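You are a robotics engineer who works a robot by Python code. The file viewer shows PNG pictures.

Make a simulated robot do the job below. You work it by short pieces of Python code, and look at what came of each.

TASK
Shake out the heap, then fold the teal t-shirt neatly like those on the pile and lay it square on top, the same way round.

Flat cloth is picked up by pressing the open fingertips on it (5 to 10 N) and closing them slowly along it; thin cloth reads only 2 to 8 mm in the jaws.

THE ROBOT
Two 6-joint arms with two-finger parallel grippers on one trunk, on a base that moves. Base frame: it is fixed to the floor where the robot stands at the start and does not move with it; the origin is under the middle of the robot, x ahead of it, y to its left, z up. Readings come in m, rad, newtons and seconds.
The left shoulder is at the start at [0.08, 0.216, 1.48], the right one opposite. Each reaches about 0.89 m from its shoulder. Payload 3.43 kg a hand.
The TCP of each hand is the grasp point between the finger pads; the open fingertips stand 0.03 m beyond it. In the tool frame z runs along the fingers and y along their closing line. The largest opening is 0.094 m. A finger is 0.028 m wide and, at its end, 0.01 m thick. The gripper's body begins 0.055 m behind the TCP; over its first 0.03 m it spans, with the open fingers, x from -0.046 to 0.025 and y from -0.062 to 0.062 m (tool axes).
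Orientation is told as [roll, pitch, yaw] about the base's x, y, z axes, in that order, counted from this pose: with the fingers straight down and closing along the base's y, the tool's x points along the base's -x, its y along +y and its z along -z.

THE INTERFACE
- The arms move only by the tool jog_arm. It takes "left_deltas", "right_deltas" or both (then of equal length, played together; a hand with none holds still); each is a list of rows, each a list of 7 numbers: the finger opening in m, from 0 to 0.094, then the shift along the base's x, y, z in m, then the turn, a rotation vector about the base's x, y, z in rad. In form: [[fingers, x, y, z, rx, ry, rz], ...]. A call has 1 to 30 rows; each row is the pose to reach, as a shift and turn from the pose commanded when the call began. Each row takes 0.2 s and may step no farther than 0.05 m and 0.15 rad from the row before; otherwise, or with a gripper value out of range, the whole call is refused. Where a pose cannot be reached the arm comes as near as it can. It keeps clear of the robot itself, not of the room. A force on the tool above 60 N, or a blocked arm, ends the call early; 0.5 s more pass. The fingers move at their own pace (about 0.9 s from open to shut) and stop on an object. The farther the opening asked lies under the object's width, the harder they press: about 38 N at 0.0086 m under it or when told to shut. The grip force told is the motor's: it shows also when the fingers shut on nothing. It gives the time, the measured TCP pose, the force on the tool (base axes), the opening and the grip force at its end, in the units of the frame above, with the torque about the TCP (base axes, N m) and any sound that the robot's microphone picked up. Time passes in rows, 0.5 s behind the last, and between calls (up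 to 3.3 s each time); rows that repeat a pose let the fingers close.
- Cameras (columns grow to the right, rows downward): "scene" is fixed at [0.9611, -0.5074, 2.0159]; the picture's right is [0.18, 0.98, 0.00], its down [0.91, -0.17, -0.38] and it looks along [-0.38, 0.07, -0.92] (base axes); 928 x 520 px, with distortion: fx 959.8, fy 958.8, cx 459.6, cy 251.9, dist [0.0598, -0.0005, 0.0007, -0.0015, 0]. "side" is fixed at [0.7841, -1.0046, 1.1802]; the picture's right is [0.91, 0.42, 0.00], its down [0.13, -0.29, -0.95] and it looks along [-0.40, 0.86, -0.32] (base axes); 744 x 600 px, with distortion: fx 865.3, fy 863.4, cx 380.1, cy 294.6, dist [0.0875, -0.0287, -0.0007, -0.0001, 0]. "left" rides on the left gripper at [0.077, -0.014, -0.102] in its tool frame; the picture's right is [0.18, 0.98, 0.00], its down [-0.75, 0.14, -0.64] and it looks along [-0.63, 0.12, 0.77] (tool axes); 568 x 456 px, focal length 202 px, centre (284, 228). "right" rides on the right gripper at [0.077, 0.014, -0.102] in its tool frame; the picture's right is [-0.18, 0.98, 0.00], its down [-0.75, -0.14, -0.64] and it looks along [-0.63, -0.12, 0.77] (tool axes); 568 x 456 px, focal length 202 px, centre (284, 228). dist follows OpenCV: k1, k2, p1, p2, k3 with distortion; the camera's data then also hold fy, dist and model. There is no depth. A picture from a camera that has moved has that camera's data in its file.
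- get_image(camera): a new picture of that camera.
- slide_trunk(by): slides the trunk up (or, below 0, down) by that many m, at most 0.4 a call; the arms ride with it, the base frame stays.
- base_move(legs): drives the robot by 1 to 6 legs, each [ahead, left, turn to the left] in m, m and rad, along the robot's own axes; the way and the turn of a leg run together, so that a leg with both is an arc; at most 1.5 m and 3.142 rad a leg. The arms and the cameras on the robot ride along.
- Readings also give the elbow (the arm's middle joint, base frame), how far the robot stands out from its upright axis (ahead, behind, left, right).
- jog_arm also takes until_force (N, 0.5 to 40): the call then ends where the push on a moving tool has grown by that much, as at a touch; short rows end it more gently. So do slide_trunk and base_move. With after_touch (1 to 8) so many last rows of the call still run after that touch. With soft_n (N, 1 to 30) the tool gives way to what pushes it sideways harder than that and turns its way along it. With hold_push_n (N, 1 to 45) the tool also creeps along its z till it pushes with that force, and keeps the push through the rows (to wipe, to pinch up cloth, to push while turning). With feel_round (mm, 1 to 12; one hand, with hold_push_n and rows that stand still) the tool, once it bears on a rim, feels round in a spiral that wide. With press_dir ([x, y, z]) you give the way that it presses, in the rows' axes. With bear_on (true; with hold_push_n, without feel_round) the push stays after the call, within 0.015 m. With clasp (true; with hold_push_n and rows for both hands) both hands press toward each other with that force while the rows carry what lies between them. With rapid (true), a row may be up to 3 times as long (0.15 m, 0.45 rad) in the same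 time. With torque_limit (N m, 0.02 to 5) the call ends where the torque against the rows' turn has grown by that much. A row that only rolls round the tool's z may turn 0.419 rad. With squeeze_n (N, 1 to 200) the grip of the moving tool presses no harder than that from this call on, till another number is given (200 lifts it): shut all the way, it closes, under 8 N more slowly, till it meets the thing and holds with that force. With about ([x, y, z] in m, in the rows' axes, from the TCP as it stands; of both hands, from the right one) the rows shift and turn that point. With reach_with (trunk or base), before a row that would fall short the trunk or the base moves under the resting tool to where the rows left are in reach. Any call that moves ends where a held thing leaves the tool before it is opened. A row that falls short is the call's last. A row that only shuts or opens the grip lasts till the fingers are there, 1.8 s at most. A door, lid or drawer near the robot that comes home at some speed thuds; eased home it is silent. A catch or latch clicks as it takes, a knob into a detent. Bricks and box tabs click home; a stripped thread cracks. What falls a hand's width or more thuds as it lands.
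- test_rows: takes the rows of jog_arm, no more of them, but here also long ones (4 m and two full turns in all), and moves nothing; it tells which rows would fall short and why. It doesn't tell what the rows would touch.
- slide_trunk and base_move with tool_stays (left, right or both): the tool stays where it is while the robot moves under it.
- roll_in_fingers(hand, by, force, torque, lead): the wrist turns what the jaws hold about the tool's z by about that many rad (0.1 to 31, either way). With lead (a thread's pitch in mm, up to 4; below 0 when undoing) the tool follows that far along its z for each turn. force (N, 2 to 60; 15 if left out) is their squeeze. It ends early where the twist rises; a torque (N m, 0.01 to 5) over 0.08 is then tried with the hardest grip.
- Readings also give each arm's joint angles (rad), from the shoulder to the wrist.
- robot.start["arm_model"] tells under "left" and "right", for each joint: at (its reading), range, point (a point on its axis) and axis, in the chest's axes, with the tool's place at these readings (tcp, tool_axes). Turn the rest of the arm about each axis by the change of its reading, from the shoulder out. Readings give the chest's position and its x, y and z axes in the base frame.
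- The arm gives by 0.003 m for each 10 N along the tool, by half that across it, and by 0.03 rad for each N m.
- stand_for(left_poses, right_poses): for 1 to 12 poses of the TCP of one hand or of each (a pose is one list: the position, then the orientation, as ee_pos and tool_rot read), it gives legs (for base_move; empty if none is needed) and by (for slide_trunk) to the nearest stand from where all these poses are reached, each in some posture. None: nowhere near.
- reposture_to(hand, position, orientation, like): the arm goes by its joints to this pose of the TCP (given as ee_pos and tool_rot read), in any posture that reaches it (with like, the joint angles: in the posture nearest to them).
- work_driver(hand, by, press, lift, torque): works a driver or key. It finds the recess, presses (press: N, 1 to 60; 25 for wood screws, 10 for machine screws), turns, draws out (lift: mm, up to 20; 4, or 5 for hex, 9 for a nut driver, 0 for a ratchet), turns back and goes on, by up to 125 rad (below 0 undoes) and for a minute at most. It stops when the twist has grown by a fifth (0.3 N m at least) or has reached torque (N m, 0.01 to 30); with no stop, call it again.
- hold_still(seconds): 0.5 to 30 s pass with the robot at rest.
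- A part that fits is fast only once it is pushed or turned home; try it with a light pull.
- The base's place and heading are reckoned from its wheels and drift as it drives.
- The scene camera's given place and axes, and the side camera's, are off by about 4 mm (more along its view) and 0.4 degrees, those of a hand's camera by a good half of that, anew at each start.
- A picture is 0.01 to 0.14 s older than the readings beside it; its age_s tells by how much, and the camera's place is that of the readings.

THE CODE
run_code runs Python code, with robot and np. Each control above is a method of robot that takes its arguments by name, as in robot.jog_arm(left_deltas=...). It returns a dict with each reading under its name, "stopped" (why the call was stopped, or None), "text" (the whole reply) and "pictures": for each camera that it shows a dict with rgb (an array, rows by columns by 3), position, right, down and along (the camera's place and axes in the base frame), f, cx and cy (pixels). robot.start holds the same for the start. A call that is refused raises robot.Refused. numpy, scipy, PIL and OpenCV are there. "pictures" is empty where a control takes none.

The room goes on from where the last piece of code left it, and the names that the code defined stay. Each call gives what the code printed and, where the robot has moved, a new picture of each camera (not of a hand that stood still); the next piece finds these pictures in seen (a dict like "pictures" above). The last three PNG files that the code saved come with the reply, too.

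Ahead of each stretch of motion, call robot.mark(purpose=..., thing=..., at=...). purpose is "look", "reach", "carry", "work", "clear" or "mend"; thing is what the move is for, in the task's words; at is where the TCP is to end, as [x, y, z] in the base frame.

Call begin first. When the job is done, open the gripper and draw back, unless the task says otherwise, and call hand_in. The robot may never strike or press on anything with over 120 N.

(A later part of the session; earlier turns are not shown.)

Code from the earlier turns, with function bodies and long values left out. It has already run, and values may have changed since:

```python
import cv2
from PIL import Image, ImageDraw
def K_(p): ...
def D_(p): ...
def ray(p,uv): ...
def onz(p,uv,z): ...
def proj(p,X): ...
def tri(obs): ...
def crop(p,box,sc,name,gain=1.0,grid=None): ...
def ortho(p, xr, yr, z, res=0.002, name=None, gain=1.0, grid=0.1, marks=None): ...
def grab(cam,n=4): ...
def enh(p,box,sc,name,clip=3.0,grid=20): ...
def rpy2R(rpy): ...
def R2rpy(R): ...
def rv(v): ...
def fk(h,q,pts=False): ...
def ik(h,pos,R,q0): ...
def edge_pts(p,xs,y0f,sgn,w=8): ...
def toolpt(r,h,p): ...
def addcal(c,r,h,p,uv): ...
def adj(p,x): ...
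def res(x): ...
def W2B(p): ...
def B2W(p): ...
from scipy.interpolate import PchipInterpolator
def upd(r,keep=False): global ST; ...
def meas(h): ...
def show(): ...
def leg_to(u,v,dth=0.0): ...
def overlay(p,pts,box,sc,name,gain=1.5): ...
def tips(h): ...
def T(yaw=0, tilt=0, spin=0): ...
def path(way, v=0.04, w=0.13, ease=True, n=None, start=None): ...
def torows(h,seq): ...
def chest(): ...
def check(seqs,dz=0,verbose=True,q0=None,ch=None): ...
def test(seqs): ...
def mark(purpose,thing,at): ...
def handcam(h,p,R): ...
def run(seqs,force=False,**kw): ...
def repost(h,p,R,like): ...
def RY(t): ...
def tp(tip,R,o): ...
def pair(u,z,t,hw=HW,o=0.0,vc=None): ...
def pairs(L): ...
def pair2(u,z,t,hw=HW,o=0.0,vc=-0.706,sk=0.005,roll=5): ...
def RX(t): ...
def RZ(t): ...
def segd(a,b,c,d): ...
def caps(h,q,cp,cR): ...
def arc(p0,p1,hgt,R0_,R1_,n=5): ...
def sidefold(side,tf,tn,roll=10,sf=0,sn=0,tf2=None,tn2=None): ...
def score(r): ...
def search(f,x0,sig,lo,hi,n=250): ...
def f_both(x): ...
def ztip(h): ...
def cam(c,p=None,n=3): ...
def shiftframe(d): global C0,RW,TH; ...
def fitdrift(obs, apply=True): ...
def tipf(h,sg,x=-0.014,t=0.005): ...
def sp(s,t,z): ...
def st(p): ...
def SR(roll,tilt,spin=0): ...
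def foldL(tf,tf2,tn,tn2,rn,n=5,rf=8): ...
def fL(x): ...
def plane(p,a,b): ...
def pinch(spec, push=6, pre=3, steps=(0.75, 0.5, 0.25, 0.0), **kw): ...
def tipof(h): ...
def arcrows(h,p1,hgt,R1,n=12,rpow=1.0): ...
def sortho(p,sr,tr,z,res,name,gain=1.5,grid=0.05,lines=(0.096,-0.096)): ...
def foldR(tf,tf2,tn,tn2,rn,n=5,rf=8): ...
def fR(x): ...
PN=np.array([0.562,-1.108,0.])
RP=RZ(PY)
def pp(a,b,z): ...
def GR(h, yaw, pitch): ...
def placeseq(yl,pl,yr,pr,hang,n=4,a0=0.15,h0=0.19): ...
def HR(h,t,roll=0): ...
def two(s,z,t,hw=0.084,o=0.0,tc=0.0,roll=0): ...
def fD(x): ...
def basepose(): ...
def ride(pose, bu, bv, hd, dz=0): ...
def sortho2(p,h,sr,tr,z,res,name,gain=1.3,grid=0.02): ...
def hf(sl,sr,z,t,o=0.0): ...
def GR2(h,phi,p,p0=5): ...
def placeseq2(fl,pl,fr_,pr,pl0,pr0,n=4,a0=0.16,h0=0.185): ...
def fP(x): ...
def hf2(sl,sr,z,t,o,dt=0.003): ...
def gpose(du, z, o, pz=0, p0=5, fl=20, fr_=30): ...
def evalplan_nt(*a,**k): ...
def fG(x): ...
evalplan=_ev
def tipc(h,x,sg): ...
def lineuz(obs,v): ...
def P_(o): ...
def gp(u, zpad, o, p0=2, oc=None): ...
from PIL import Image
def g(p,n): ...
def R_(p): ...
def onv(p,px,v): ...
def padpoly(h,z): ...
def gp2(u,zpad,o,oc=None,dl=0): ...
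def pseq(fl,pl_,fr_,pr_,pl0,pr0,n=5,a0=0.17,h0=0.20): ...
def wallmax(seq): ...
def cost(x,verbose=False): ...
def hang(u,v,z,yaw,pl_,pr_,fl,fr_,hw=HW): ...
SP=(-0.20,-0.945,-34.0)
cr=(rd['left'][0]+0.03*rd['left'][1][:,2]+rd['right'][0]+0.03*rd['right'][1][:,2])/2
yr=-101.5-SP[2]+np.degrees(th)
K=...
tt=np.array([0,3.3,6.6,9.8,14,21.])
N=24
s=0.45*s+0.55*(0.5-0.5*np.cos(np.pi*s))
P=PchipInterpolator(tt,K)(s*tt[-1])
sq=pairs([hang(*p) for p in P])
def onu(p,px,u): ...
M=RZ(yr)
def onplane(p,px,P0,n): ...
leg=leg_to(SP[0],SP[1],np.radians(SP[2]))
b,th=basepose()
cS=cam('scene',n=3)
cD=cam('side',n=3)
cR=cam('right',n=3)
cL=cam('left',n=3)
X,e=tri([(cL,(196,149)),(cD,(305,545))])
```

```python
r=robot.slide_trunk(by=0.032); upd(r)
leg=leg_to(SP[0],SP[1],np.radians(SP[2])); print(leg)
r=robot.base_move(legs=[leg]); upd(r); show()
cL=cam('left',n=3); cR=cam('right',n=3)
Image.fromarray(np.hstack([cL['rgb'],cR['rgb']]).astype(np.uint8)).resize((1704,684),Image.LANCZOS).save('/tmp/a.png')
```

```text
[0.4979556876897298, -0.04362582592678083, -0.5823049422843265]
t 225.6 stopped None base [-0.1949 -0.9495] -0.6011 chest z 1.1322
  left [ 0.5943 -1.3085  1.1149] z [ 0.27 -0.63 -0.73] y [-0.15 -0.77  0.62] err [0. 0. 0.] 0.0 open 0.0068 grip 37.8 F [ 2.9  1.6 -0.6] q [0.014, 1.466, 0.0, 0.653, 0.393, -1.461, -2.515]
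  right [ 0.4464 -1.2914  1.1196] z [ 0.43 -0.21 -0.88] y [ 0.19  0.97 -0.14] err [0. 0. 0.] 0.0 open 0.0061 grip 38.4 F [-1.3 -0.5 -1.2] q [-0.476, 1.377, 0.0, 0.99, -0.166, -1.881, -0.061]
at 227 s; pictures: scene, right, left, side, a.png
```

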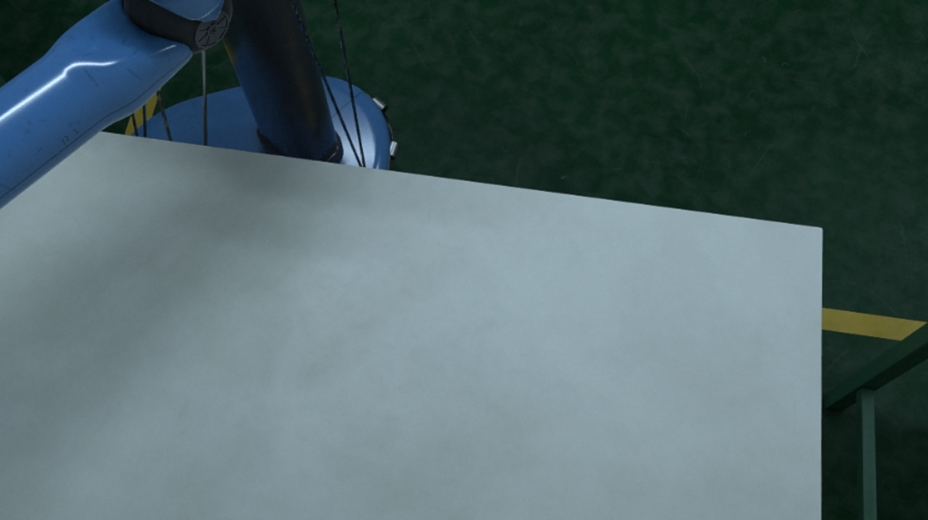

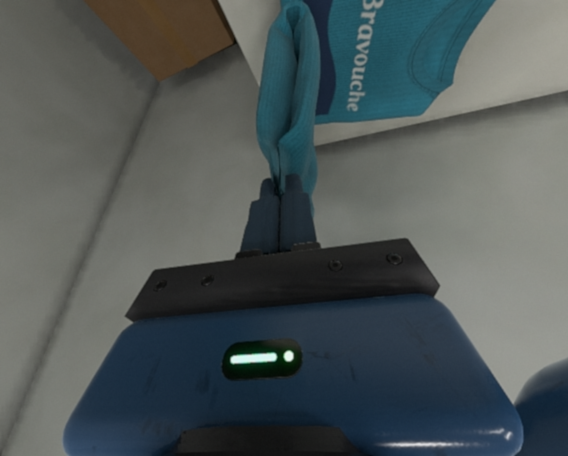

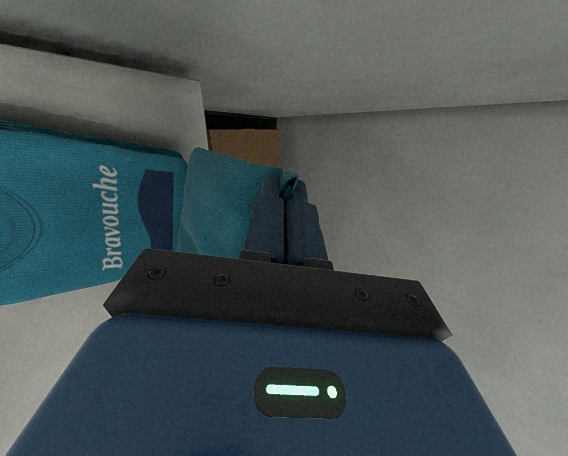

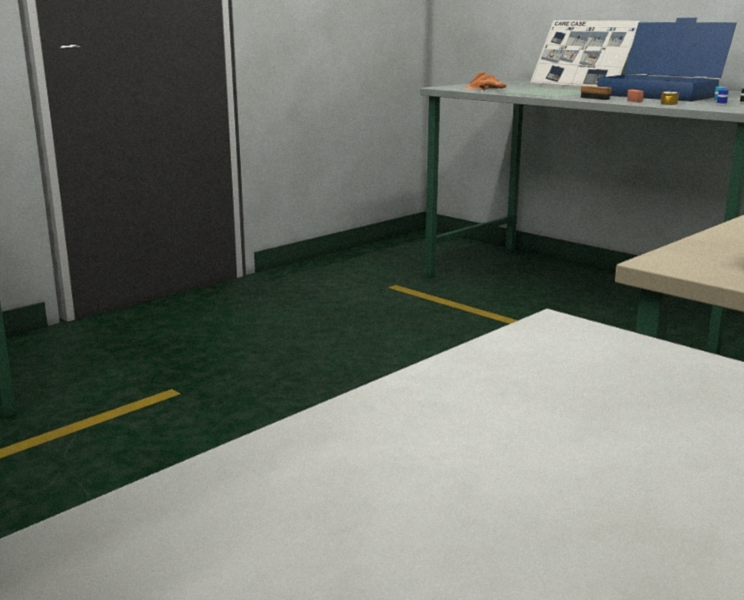

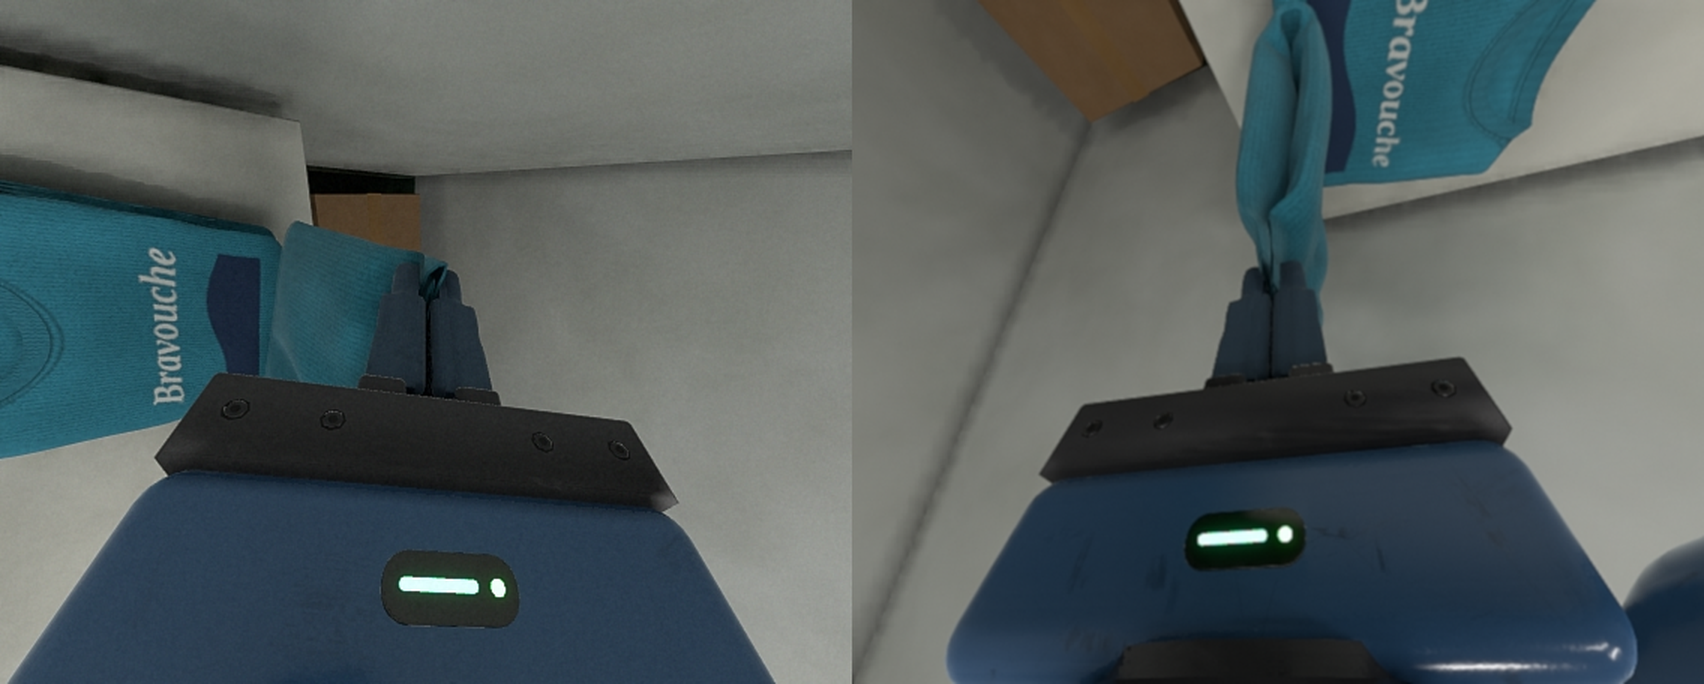

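```python
cL=cam('left',n=5); cR=cam('right',n=5); HOVL,HOVR=cL,cR
def pc_(X): return ((np.array(X)-PN)@RP)
def portho(p,z,ar=(-0.05,0.29),br=(-0.14,0.19),res=0.0005,gain=1.6,grid=0.02,marks=None):
    q=dict(p); q['position']=pc_(p['position'])
    for k in ('right','down','along'): q[k]=np.array(p[k])@RP
    ortho(q,ar,br,z,res,'/tmp/_t.png',gain=gain,grid=grid,marks=marks); return np.array(Image.open('/tmp/_t.png'))
A=portho(cL,0.854); B=portho(cR,0.854)
Image.fromarray(np.hstack([A,B])).save('/tmp/a.png')
enh(cL,(0,90,260,330),4,'/tmp/b.png',clip=2.5)
enh(cR,(240,0,520,170),4,'/tmp/c.png',clip=2.5)
print(pc_(tipof('left')),pc_(tipof('right')))
```

```text
[0.2071 0.0832 1.0931] [ 0.2064 -0.0627  1.0933]
at 232 s; pictures: a.png, b.png, c.png
```

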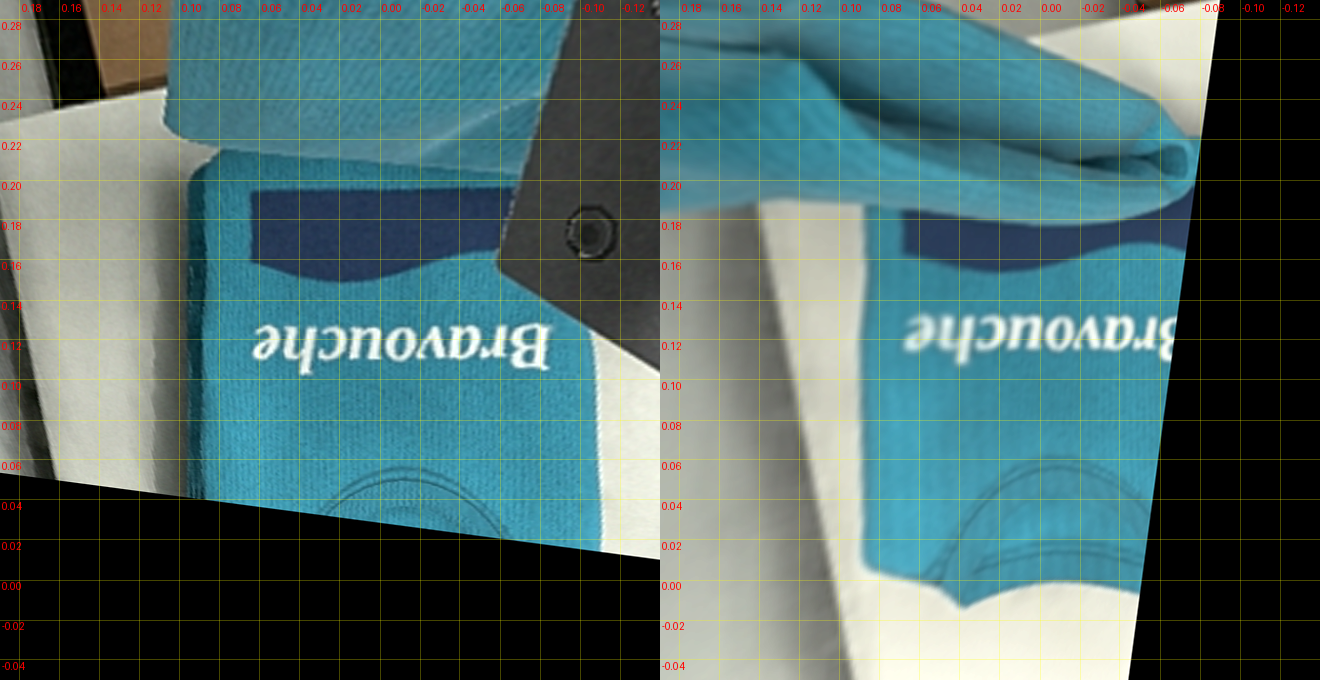

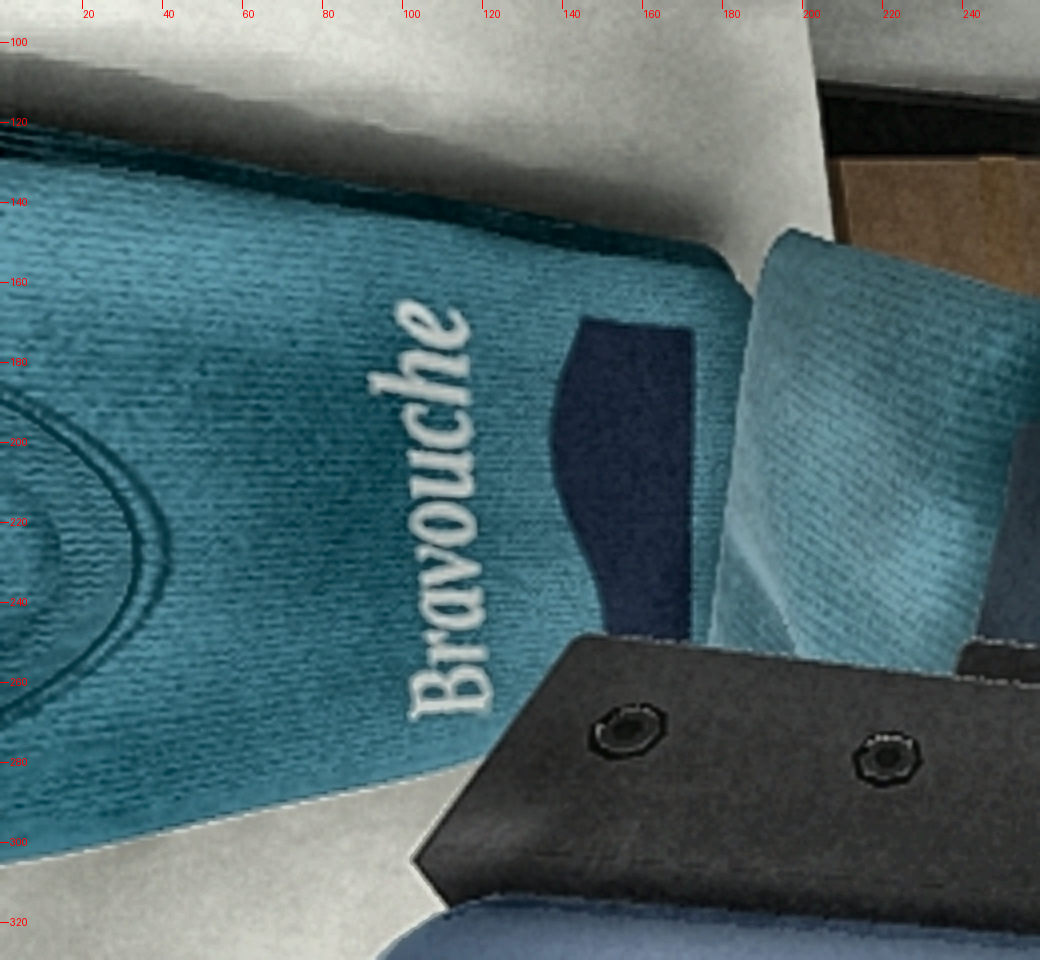

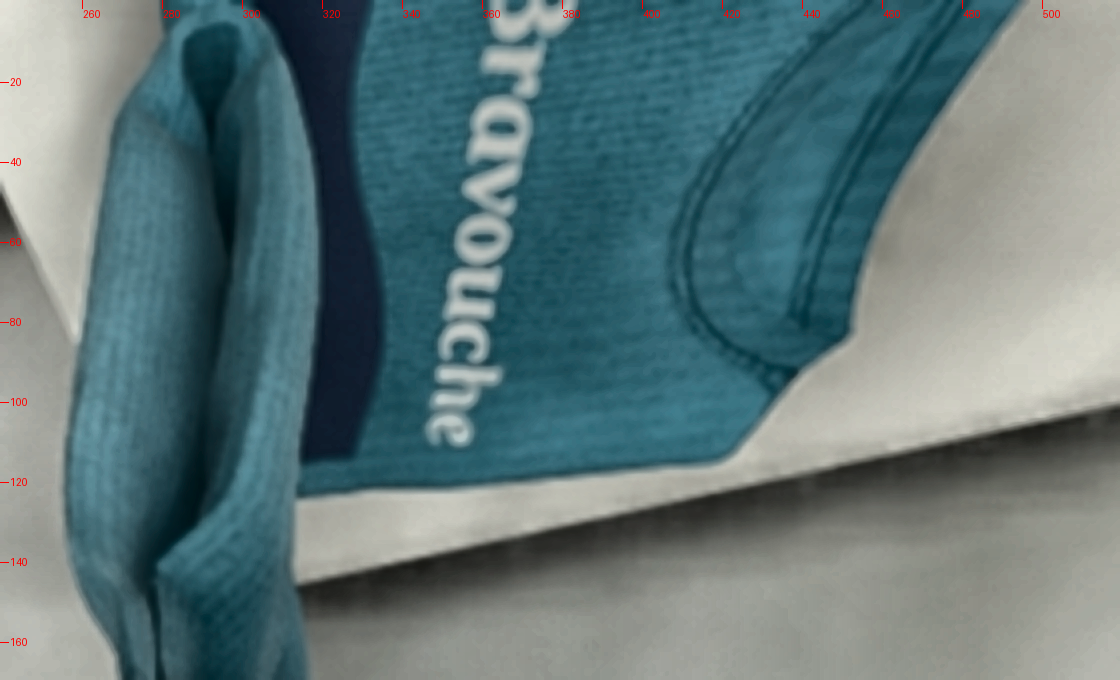

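```python
for nm,a,b_ in [('h top',(93,186),(364,93)),('band corner',(145,169),(327,114)),('e',(107,164),(351,111)),('neck apex',(42,226),(407,63)),('wave crest',(137,199),(335.5,76))]:
    X,e=tri([(cL,a),(cR,b_)]); print(nm,pc_(X).round(4),e)
print('table far edge',[onz(cL,[px],0.799)[0].round(3) if np.ndim(onz(cL,[px],0.799))>1 else onz(cL,[px],0.799).round(3) for px in [(2,45),(200,81),(208,150)]])
print('table far edge R',[np.array(onz(cR,[px],0.799)).reshape(-1).round(3) for px in [(314,145.5),(518,101),(258,85),(240,45)]])
# wall foot (top of skirting unknown): wall corner line direction
print(np.array(onz(cL,[(277,117)],0.1)).round(3), np.array(onz(cL,[(205,110)],0.1)).round(3))
# ortho of the packet as it lay on the table for comparison of print position
```

```text
h top [0.1064 0.0373 0.8547] [0.0028, 0.0028]
band corner [0.1615 0.0656 0.8573] [0.0031, 0.0031]
e [0.1214 0.0664 0.8549] [0.003, 0.003]
neck apex [ 0.0625 -0.0076  0.8698] [0.004, 0.004]
wave crest [0.1521 0.0176 0.8379] [0.0012, 0.0012]
table far edge [array([ 0.72 , -1.185,  0.799]), array([ 0.722, -1.393,  0.799]), array([ 0.613, -1.393,  0.799])]
table far edge R [array([ 0.719, -1.333,  0.799]), array([ 0.721, -0.956,  0.799]), array([ 0.545, -1.397,  0.799]), array([ 0.482, -1.396,  0.799])]
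[[ 0.747 -2.14   0.1  ]] [[ 0.744 -1.686  0.1  ]]
at 232 s; pictures: none, as the robot has not moved
```

```python
BC=-0.003
def ph(a,z,pl_,pr_,fl=23,fr_=28,b=None,yaw=0,dzr=0):
    c=pp(a,BC if b is None else b,z); d=hang(c[0],c[1],c[2],-101.5+yaw,pl_,pr_,fl,fr_)
    p,R,o=d['right']; d['right']=(p+[0,0,dzr],R,o); return d
cp,cRr=chest(); hd=np.degrees(basepose()[1])
for fr_ in (26,30,35):
    for pr_ in (50,55,60,65):
        print(fr_,pr_,evalplan(pairs([ph(0.1,0.99,45,75),ph(0.015,0.874,30,pr_,22,fr_)]),cp[0],cp[1],hd,cp[2]))
for fl in (19,22,25):
    for pl_ in (15,22,30):
        s_=pairs([ph(0.1,0.99,45,75),ph(0.015,0.874,pl_,65,fl,28)])
        print(fl,pl_,evalplan(s_,cp[0],cp[1],hd,cp[2]),check(s_,verbose=False)['left'][-1].round(2),round(wallmax(s_),3))
print(robot.start['arm_model']['left']['range'])
```

```text
26 50 (0.011, np.float64(-0.14), np.float64(0.01), np.float64(0.159), np.float64(0.059))
26 55 (0.0039, np.float64(-0.14), np.float64(0.02), np.float64(0.164), np.float64(0.059))
26 60 (0.0, np.float64(-0.04), np.float64(0.023), np.float64(0.165), np.float64(0.059))
26 65 (0.0, np.float64(0.05), np.float64(0.025), np.float64(0.166), np.float64(0.059))
30 50 (0.0, np.float64(-0.09), np.float64(0.005), np.float64(0.155), np.float64(0.059))
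30 55 (0.0, np.float64(0.02), np.float64(0.019), np.float64(0.154), np.float64(0.059))
30 60 (0.0, np.float64(0.09), np.float64(0.025), np.float64(0.154), np.float64(0.059))
30 65 (0.0, np.float64(0.09), np.float64(0.025), np.float64(0.156), np.float64(0.059))
35 50 (0.0, np.float64(0.09), np.float64(0.009), np.float64(0.141), np.float64(0.059))
35 55 (0.0, np.float64(0.09), np.float64(0.022), np.float64(0.142), np.float64(0.059))
35 60 (0.0, np.float64(0.09), np.float64(0.025), np.float64(0.143), np.float64(0.059))
35 65 (0.0, np.float64(0.09), np.float64(0.025), np.float64(0.145), np.float64(0.059))
19 15 (0.0, np.float64(-0.04), np.float64(0.025), np.float64(0.161), np.float64(0.032)) [ 0.44  0.82  0.    0.95  1.22 -1.34 -2.94] 0.718
19 22 (0.0, np.float64(0.01), np.float64(0.025), np.float64(0.161), np.float64(0.045)) [ 0.42  0.83  0.    1.01  1.09 -1.38 -2.89] 0.717
19 30 (0.0, np.float64(0.06), np.float64(0.025), np.float64(0.161), np.float64(0.06)) [ 0.4   0.85  0.    1.06  0.94 -1.43 -2.84] 0.716
22 15 (0.0, np.float64(-0.0), np.float64(0.025), np.float64(0.161), np.float64(0.031)) [ 0.43  0.77  0.    1.04  1.2  -1.3  -2.9 ] 0.71
22 22 (0.0, np.float64(0.05), np.float64(0.025), np.float64(0.161), np.float64(0.044)) [ 0.42  0.79  0.    1.09  1.07 -1.34 -2.85] 0.709
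22 30 (0.0, np.float64(0.09), np.float64(0.025), np.float64(0.161), np.float64(0.059)) [ 0.39  0.81  0.    1.14  0.92 -1.4  -2.8 ] 0.708
25 15 (0.0, np.float64(0.04), np.float64(0.025), np.float64(0.161), np.float64(0.031)) [ 0.43  0.73  0.    1.11  1.18 -1.25 -2.86] 0.702
25 22 (0.0, np.float64(0.09), np.float64(0.025), np.float64(0.161), np.float64(0.043)) [ 0.41  0.75  0.    1.16  1.04 -1.3  -2.81] 0.701
25 30 (0.0, np.float64(0.09), np.float64(0.025), np.float64(0.161), np.float64(0.05)) [ 0.39  0.77  0.    1.2   0.89 -1.36 -2.77] 0.7
[[-1.8675, 1.8675], [-1.15192, 2.16421], [0.0, 0.0], [0.03491, 2.56563], [-2.86234, 2.86234], [-2.00713, 2.00713], [-3.00197, 3.00197]]
at 232 s; pictures: none, as the robot has not moved
```

```python
KP=np.array([[0.2067,1.0932,50,80,23,28,0.010],[0.207,1.066,50,80,23,28,BC],[0.175,1.047,49,79,23,28,BC],[0.137,1.020,47,77,23,28,BC],[0.102,0.988,44,74,22.5,29,BC],[0.072,0.953,39,70,22,30,BC],[0.051,0.920,34,65,22,31,BC],[0.039,0.893,30,62,22,31,BC]])
d=np.r_[0,np.cumsum(np.linalg.norm(np.diff(KP[:,[0,1,6]],axis=0),axis=1))]; d[1:]+=0.02
N=20; s=np.linspace(0,1,N+1)[1:]; s=0.6*s+0.4*(0.5-0.5*np.cos(np.pi*s))
P=PchipInterpolator(d,KP)(s*d[-1])
sq=pairs([ph(*p) for p in P])
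print(P[:,[0,1,6]].round(3)); check(sq); test(sq)
print(evalplan(sq,cp[0],cp[1],hd,cp[2]))
mark('carry','folded teal t-shirt onto the pile',pp(0.0,BC,0.893))
run(sq)
cL=cam('left',n=4); cR=cam('right',n=4)
Image.fromarray(np.hstack([cL['rgb'],cR['rgb']]).astype(np.uint8)).resize((1704,684),Image.LANCZOS).save('/tmp/a.png')
Image.fromarray(np.hstack([portho(cL,0.86),portho(cR,0.86)])).save('/tmp/b.png')
```

```text
[[ 0.207  1.088  0.006]
 [ 0.207  1.082  0.002]
 [ 0.207  1.075 -0.001]
 [ 0.207  1.068 -0.003]
 [ 0.202  1.06  -0.003]
 [ 0.185  1.052 -0.003]
 [ 0.169  1.043 -0.003]
 [ 0.155  1.033 -0.003]
 [ 0.14   1.023 -0.003]
 [ 0.126  1.011 -0.003]
 [ 0.113  0.999 -0.003]
 [ 0.1    0.986 -0.003]
 [ 0.088  0.973 -0.003]
 [ 0.077  0.96  -0.003]
 [ 0.068  0.947 -0.003]
 [ 0.06   0.935 -0.003]
 [ 0.053  0.923 -0.003]
 [ 0.047  0.912 -0.003]
 [ 0.043  0.902 -0.003]
 [ 0.039  0.893 -0.003]]
left n 20 max err 0.0000 at 1 qmin [ 0.    0.83  0.    0.71  0.38 -1.58 -2.75] qmax [ 0.35  1.43  0.    1.2   0.89 -1.39 -2.48] max dq 0.07 elbow zmin 0.91 last [ 0.35  0.83  0.    1.16  0.89 -1.39 -2.75]
right n 20 max err 0.0000 at 17 qmin [-0.84  1.07  0.    0.87 -0.59 -1.92 -0.07] qmax [-0.47  1.35  0.    1.14 -0.16 -1.57  0.17] max dq 0.04 elbow zmin 0.99 last [-0.84  1.07  0.    0.87 -0.59 -1.57  0.17]
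every row is in reach
(0.0, np.float64(0.09), np.float64(0.028), np.float64(0.157), np.float64(0.066))
t 241.3 stopped None base [-0.1948 -0.9495] -0.6011 chest z 1.1323
  left [ 0.6167 -1.1353  0.9089] z [ 0.21 -0.84 -0.5 ] y [-0.09 -0.52  0.85] err [-0.0003 -0.0003  0.0011] 0.003 open 0.0068 grip 38.3 F [5.6 2.1 1.6] q [0.353, 0.829, 0.0, 1.164, 0.888, -1.396, -2.744]
  right [ 0.4658 -1.1168  0.9167] z [ 0.43 -0.47 -0.77] y [ 0.16  0.88 -0.44] err [-0.0006  0.0002  0.0005] 0.004 open 0.0061 grip 37.7 F [-0.3 -1.   1.1] q [-0.836, 1.073, 0.0, 0.88, -0.585, -1.571, 0.168]
  >> ["left joints allow a turn about the tool's z of: [0.175, -5.76]", "right joints allow a turn about the tool's z of: [1.571, -3.142]"]
at 242 s; pictures: scene, right, left, side, a.png, _t.png, b.png
```

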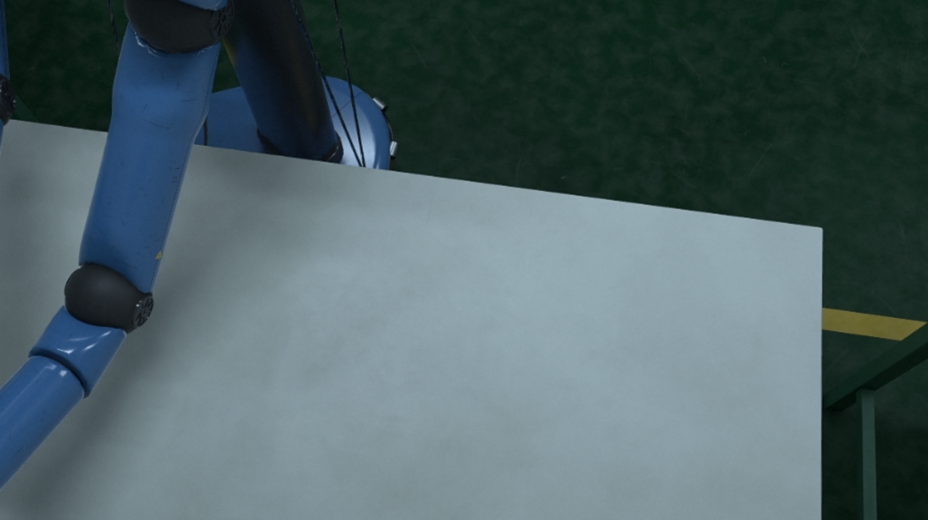

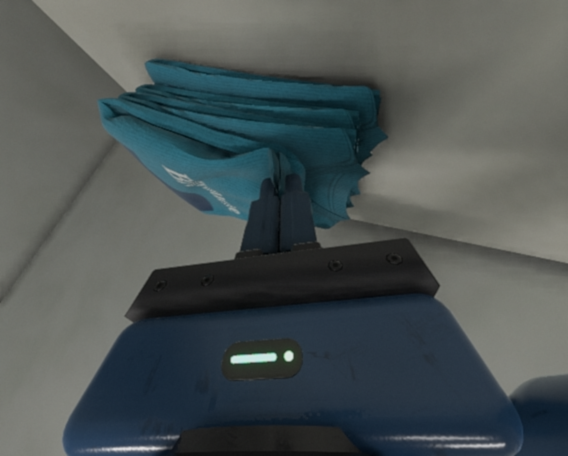

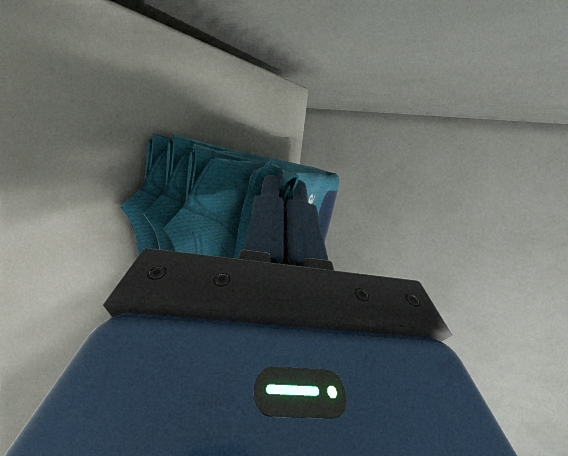

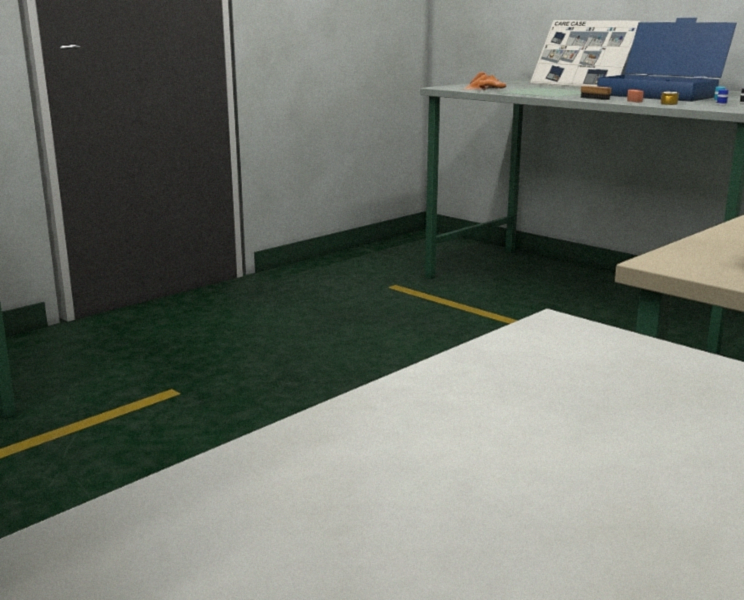

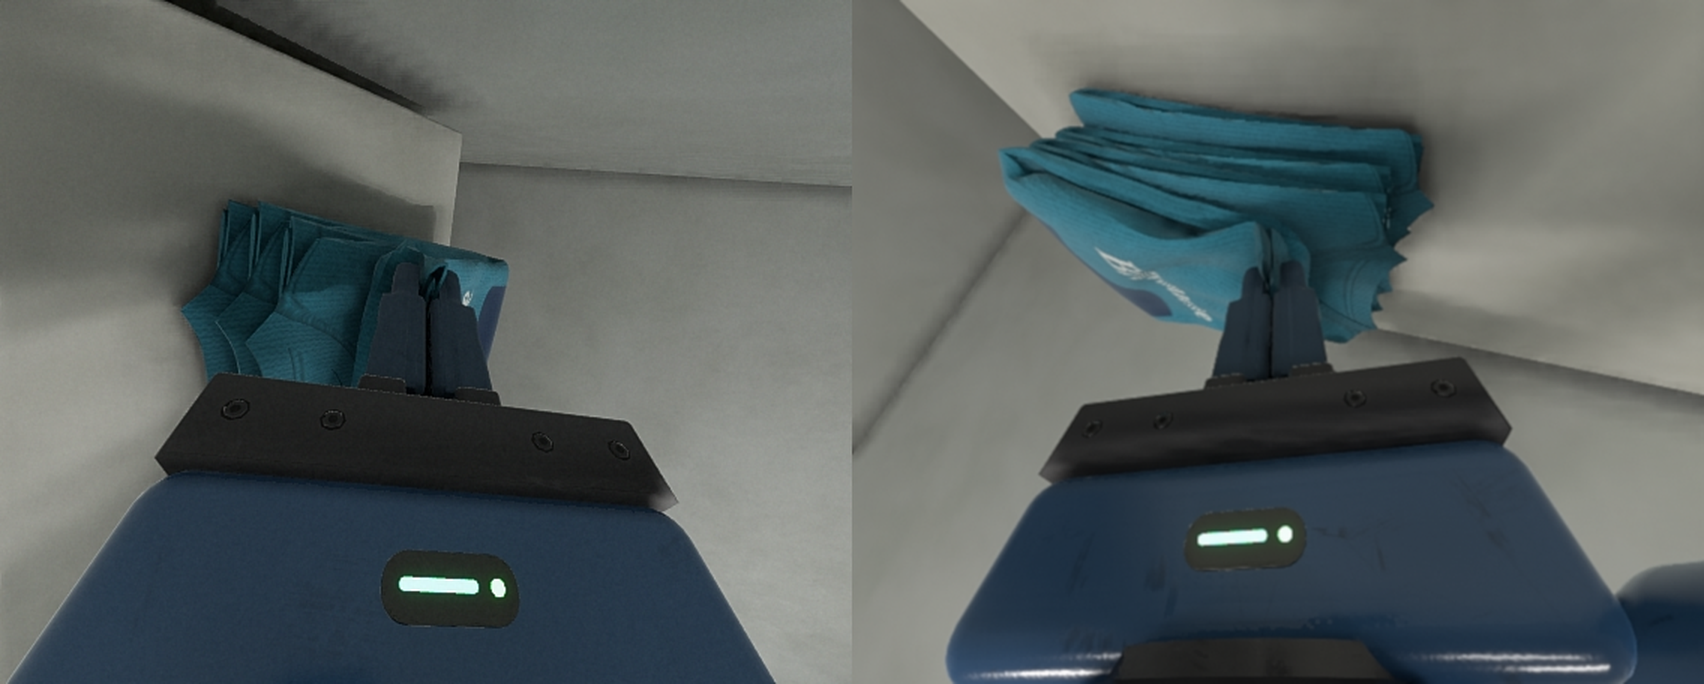

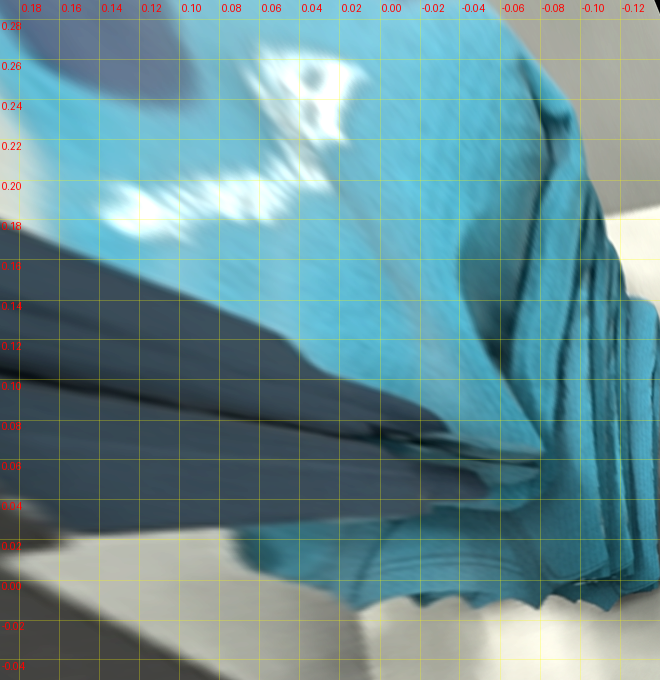

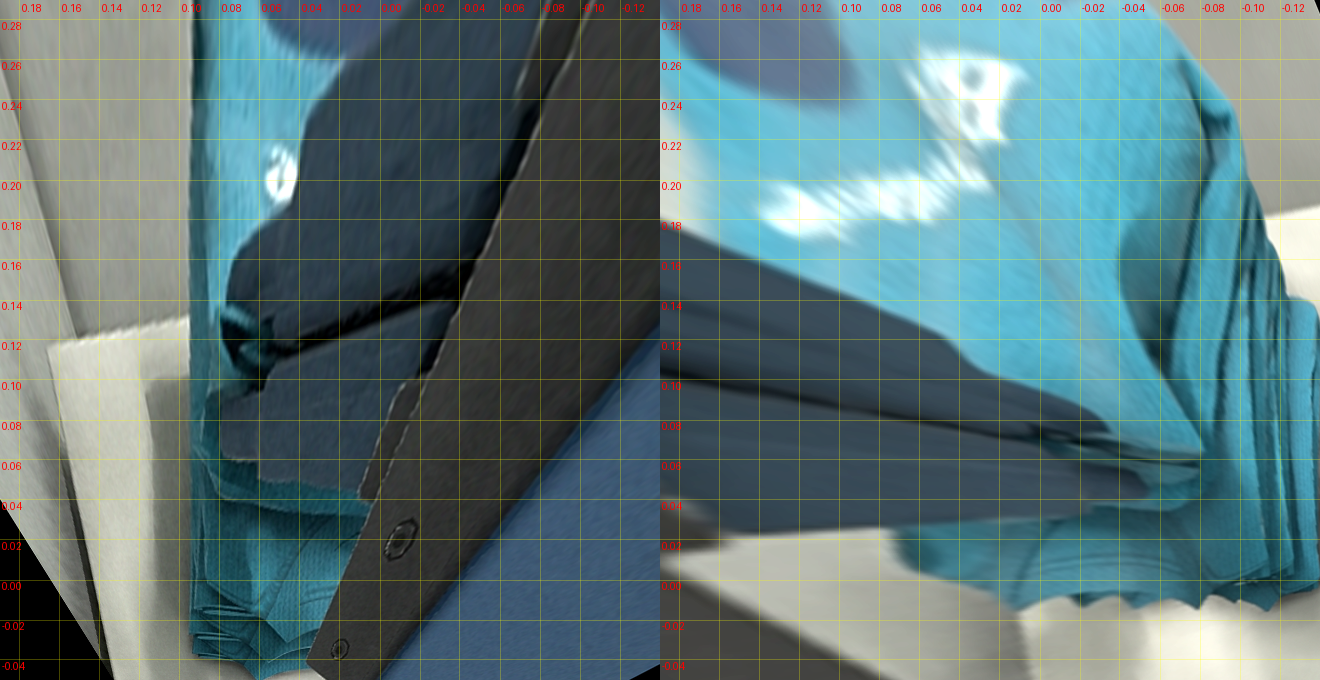

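```python
def sideo(p,b,ar=(-0.04,0.29),zr=(0.79,0.93),res=0.00025,gain=1.8,clip=2.0):
    As=np.arange(ar[0],ar[1],res); Zs=np.arange(zr[1],zr[0],-res); Z,A=np.meshgrid(Zs,As,indexing='ij')
    X=PN+np.c_[A.ravel(),np.full(A.size,b),Z.ravel()]@RP.T
    uv=proj(p,X).reshape(A.shape+(2,)).astype(np.float32)
    im=cv2.remap(np.ascontiguousarray(p['rgb']),uv[...,0],uv[...,1],cv2.INTER_CUBIC)
    im=np.clip(im.astype(float)*gain,0,255).astype(np.uint8); I=Image.fromarray(im); d=ImageDraw.Draw(I,'RGBA')
    for a in np.arange(np.ceil(ar[0]/.02)*.02,ar[1],.02):
        c=(a-ar[0])/res; d.line([(c,0),(c,I.height)],fill=(255,255,0,70)); d.text((c+2,2),'%.2f'%a,fill=(255,0,0,255))
    for z in np.arange(np.ceil(zr[0]/.02)*.02,zr[1],.02):
        r=(zr[1]-z)/res; d.line([(0,r),(I.width,r)],fill=(255,255,0,70)); d.text((2,r),'%.2f'%z,fill=(255,0,0,255))
    return np.array(I)
Image.fromarray(sideo(cR,-0.107)).save('/tmp/a.png')
enh(cR,(80,40,400,240),4,'/tmp/b.png',clip=2.5)
enh(cL,(110,115,360,270),5,'/tmp/c.png',clip=2.5)
print(pc_(cR['position']),pc_(cL['position']))
```

```text
[-0.0036 -0.2103  0.9546] [-0.0965  0.0917  0.9618]
at 242 s; pictures: a.png, b.png, c.png
```

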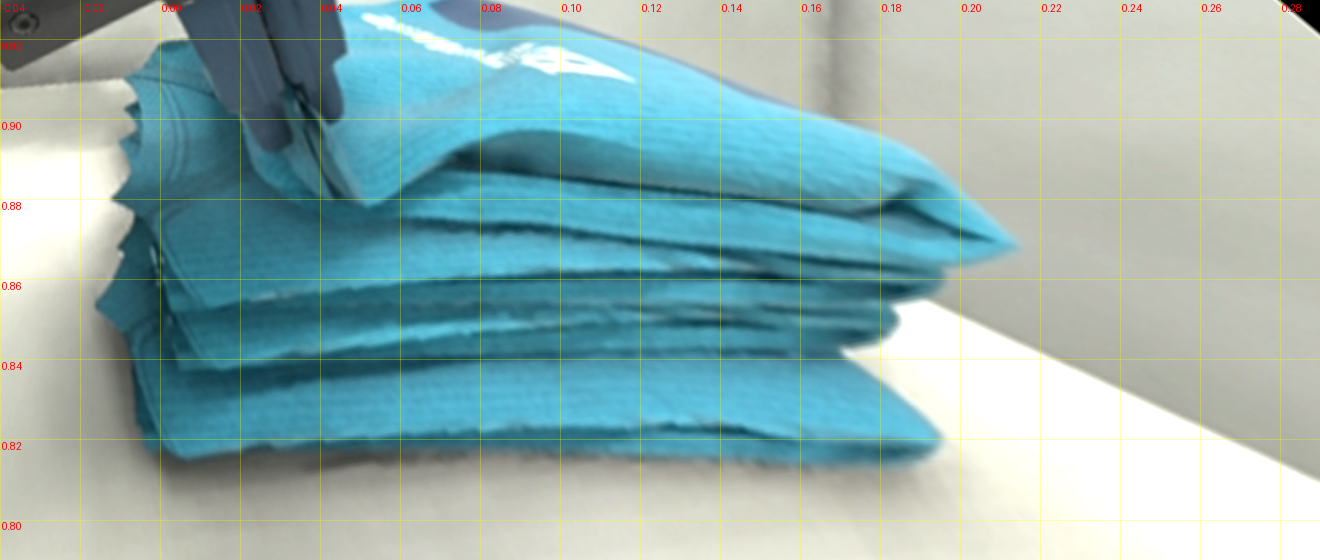

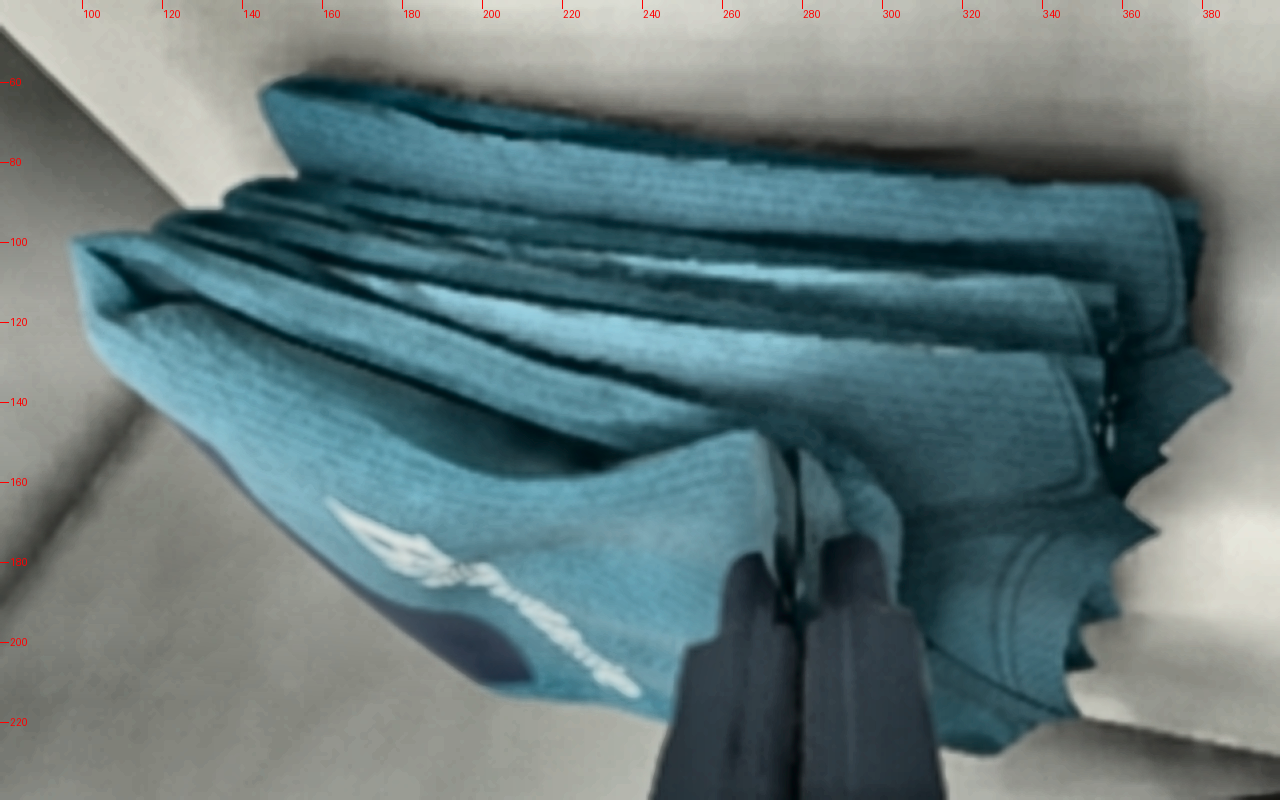

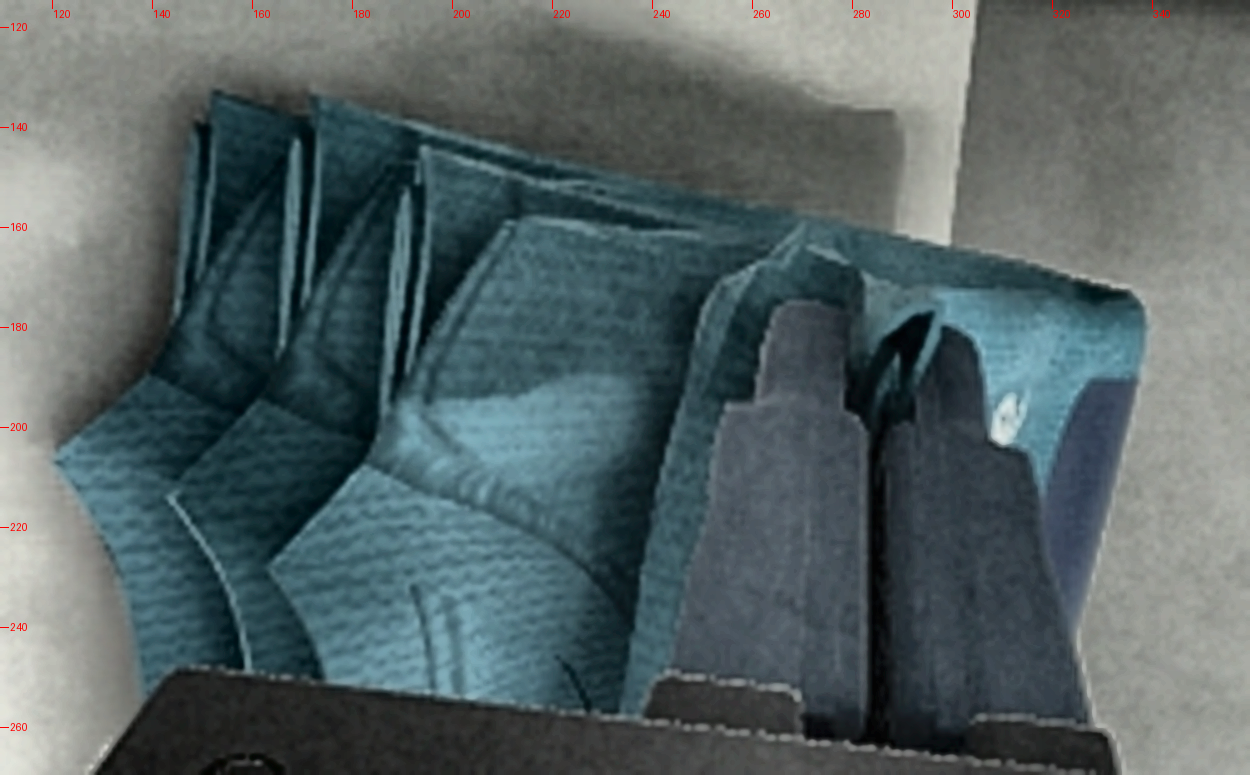

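```python
rows=[(0.034,0.890,29.5,61.5,-0.0035,0),(0.028,0.887,29,61,-0.004,-0.0005),(0.022,0.884,28.5,60.5,-0.0045,-0.001),(0.018,0.880,28,60,-0.005,-0.002),(0.016,0.876,28,60,-0.005,-0.003)]
sq=pairs([ph(a,z,p1,p2,22,31,b=b_,dzr=dz) for a,z,p1,p2,b_,dz in rows])
check(sq); print(evalplan(sq,cp[0],cp[1],hd,cp[2]))
run(sq)
cL=cam('left',n=4); cR=cam('right',n=4)
for h in ('left','right'): print(h,pc_(tipof(h)),min(t[2] for t in tips(h)))
S1=sideo(cR,-0.098)
Image.fromarray(S1).save('/tmp/a.png')
enh(cR,(80,40,400,260),4,'/tmp/b.png',clip=2.5)
enh(cL,(110,115,380,280),5,'/tmp/c.png',clip=2.5)
```

```text
left n 5 max err 0.0000 at 4 qmin [ 0.36  0.8   0.    1.14  0.91 -1.39 -2.8 ] qmax [ 0.4   0.82  0.    1.16  0.95 -1.39 -2.76] max dq 0.01 elbow zmin 0.91 last [ 0.4   0.8   0.    1.14  0.95 -1.39 -2.8 ]
right n 5 max err 0.0000 at 3 qmin [-0.88  1.08  0.    0.74 -0.63 -1.56  0.19] qmax [-0.84  1.1   0.    0.85 -0.6  -1.51  0.25] max dq 0.03 elbow zmin 0.99 last [-0.88  1.1   0.    0.74 -0.63 -1.51  0.25]
(0.0, np.float64(0.1), np.float64(0.029), np.float64(0.151), np.float64(0.057))
t 243.5 stopped None base [-0.1948 -0.9496] -0.6011 chest z 1.1323
  left [ 0.6187 -1.1113  0.8909] z [ 0.21 -0.86 -0.46] y [-0.08 -0.49  0.87] err [-0.001   0.0002  0.0009] 0.003 open 0.0068 grip 38.1 F [6.  0.7 0.6] q [0.4, 0.798, 0.0, 1.145, 0.953, -1.388, -2.8]
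  right [ 0.4681 -1.0947  0.9006] z [ 0.43 -0.5  -0.75] y [ 0.16  0.86 -0.48] err [-0.001  -0.0014  0.0048] 0.013 open 0.0061 grip 38.0 F [-0.9 -4.8  9.1] q [-0.878, 1.1, 0.0, 0.756, -0.642, -1.515, 0.241]
  >> ["left joints allow a turn about the tool's z of: [0.175, -5.76]", "right joints allow a turn about the tool's z of: [1.222, -3.142]"]
left [0.016  0.0685 0.876 ] 0.8628810478480848
right [ 0.016  -0.0785  0.873 ] 0.8654580013646013
at 244 s; pictures: scene, right, left, side, a.png, b.png, c.png
```

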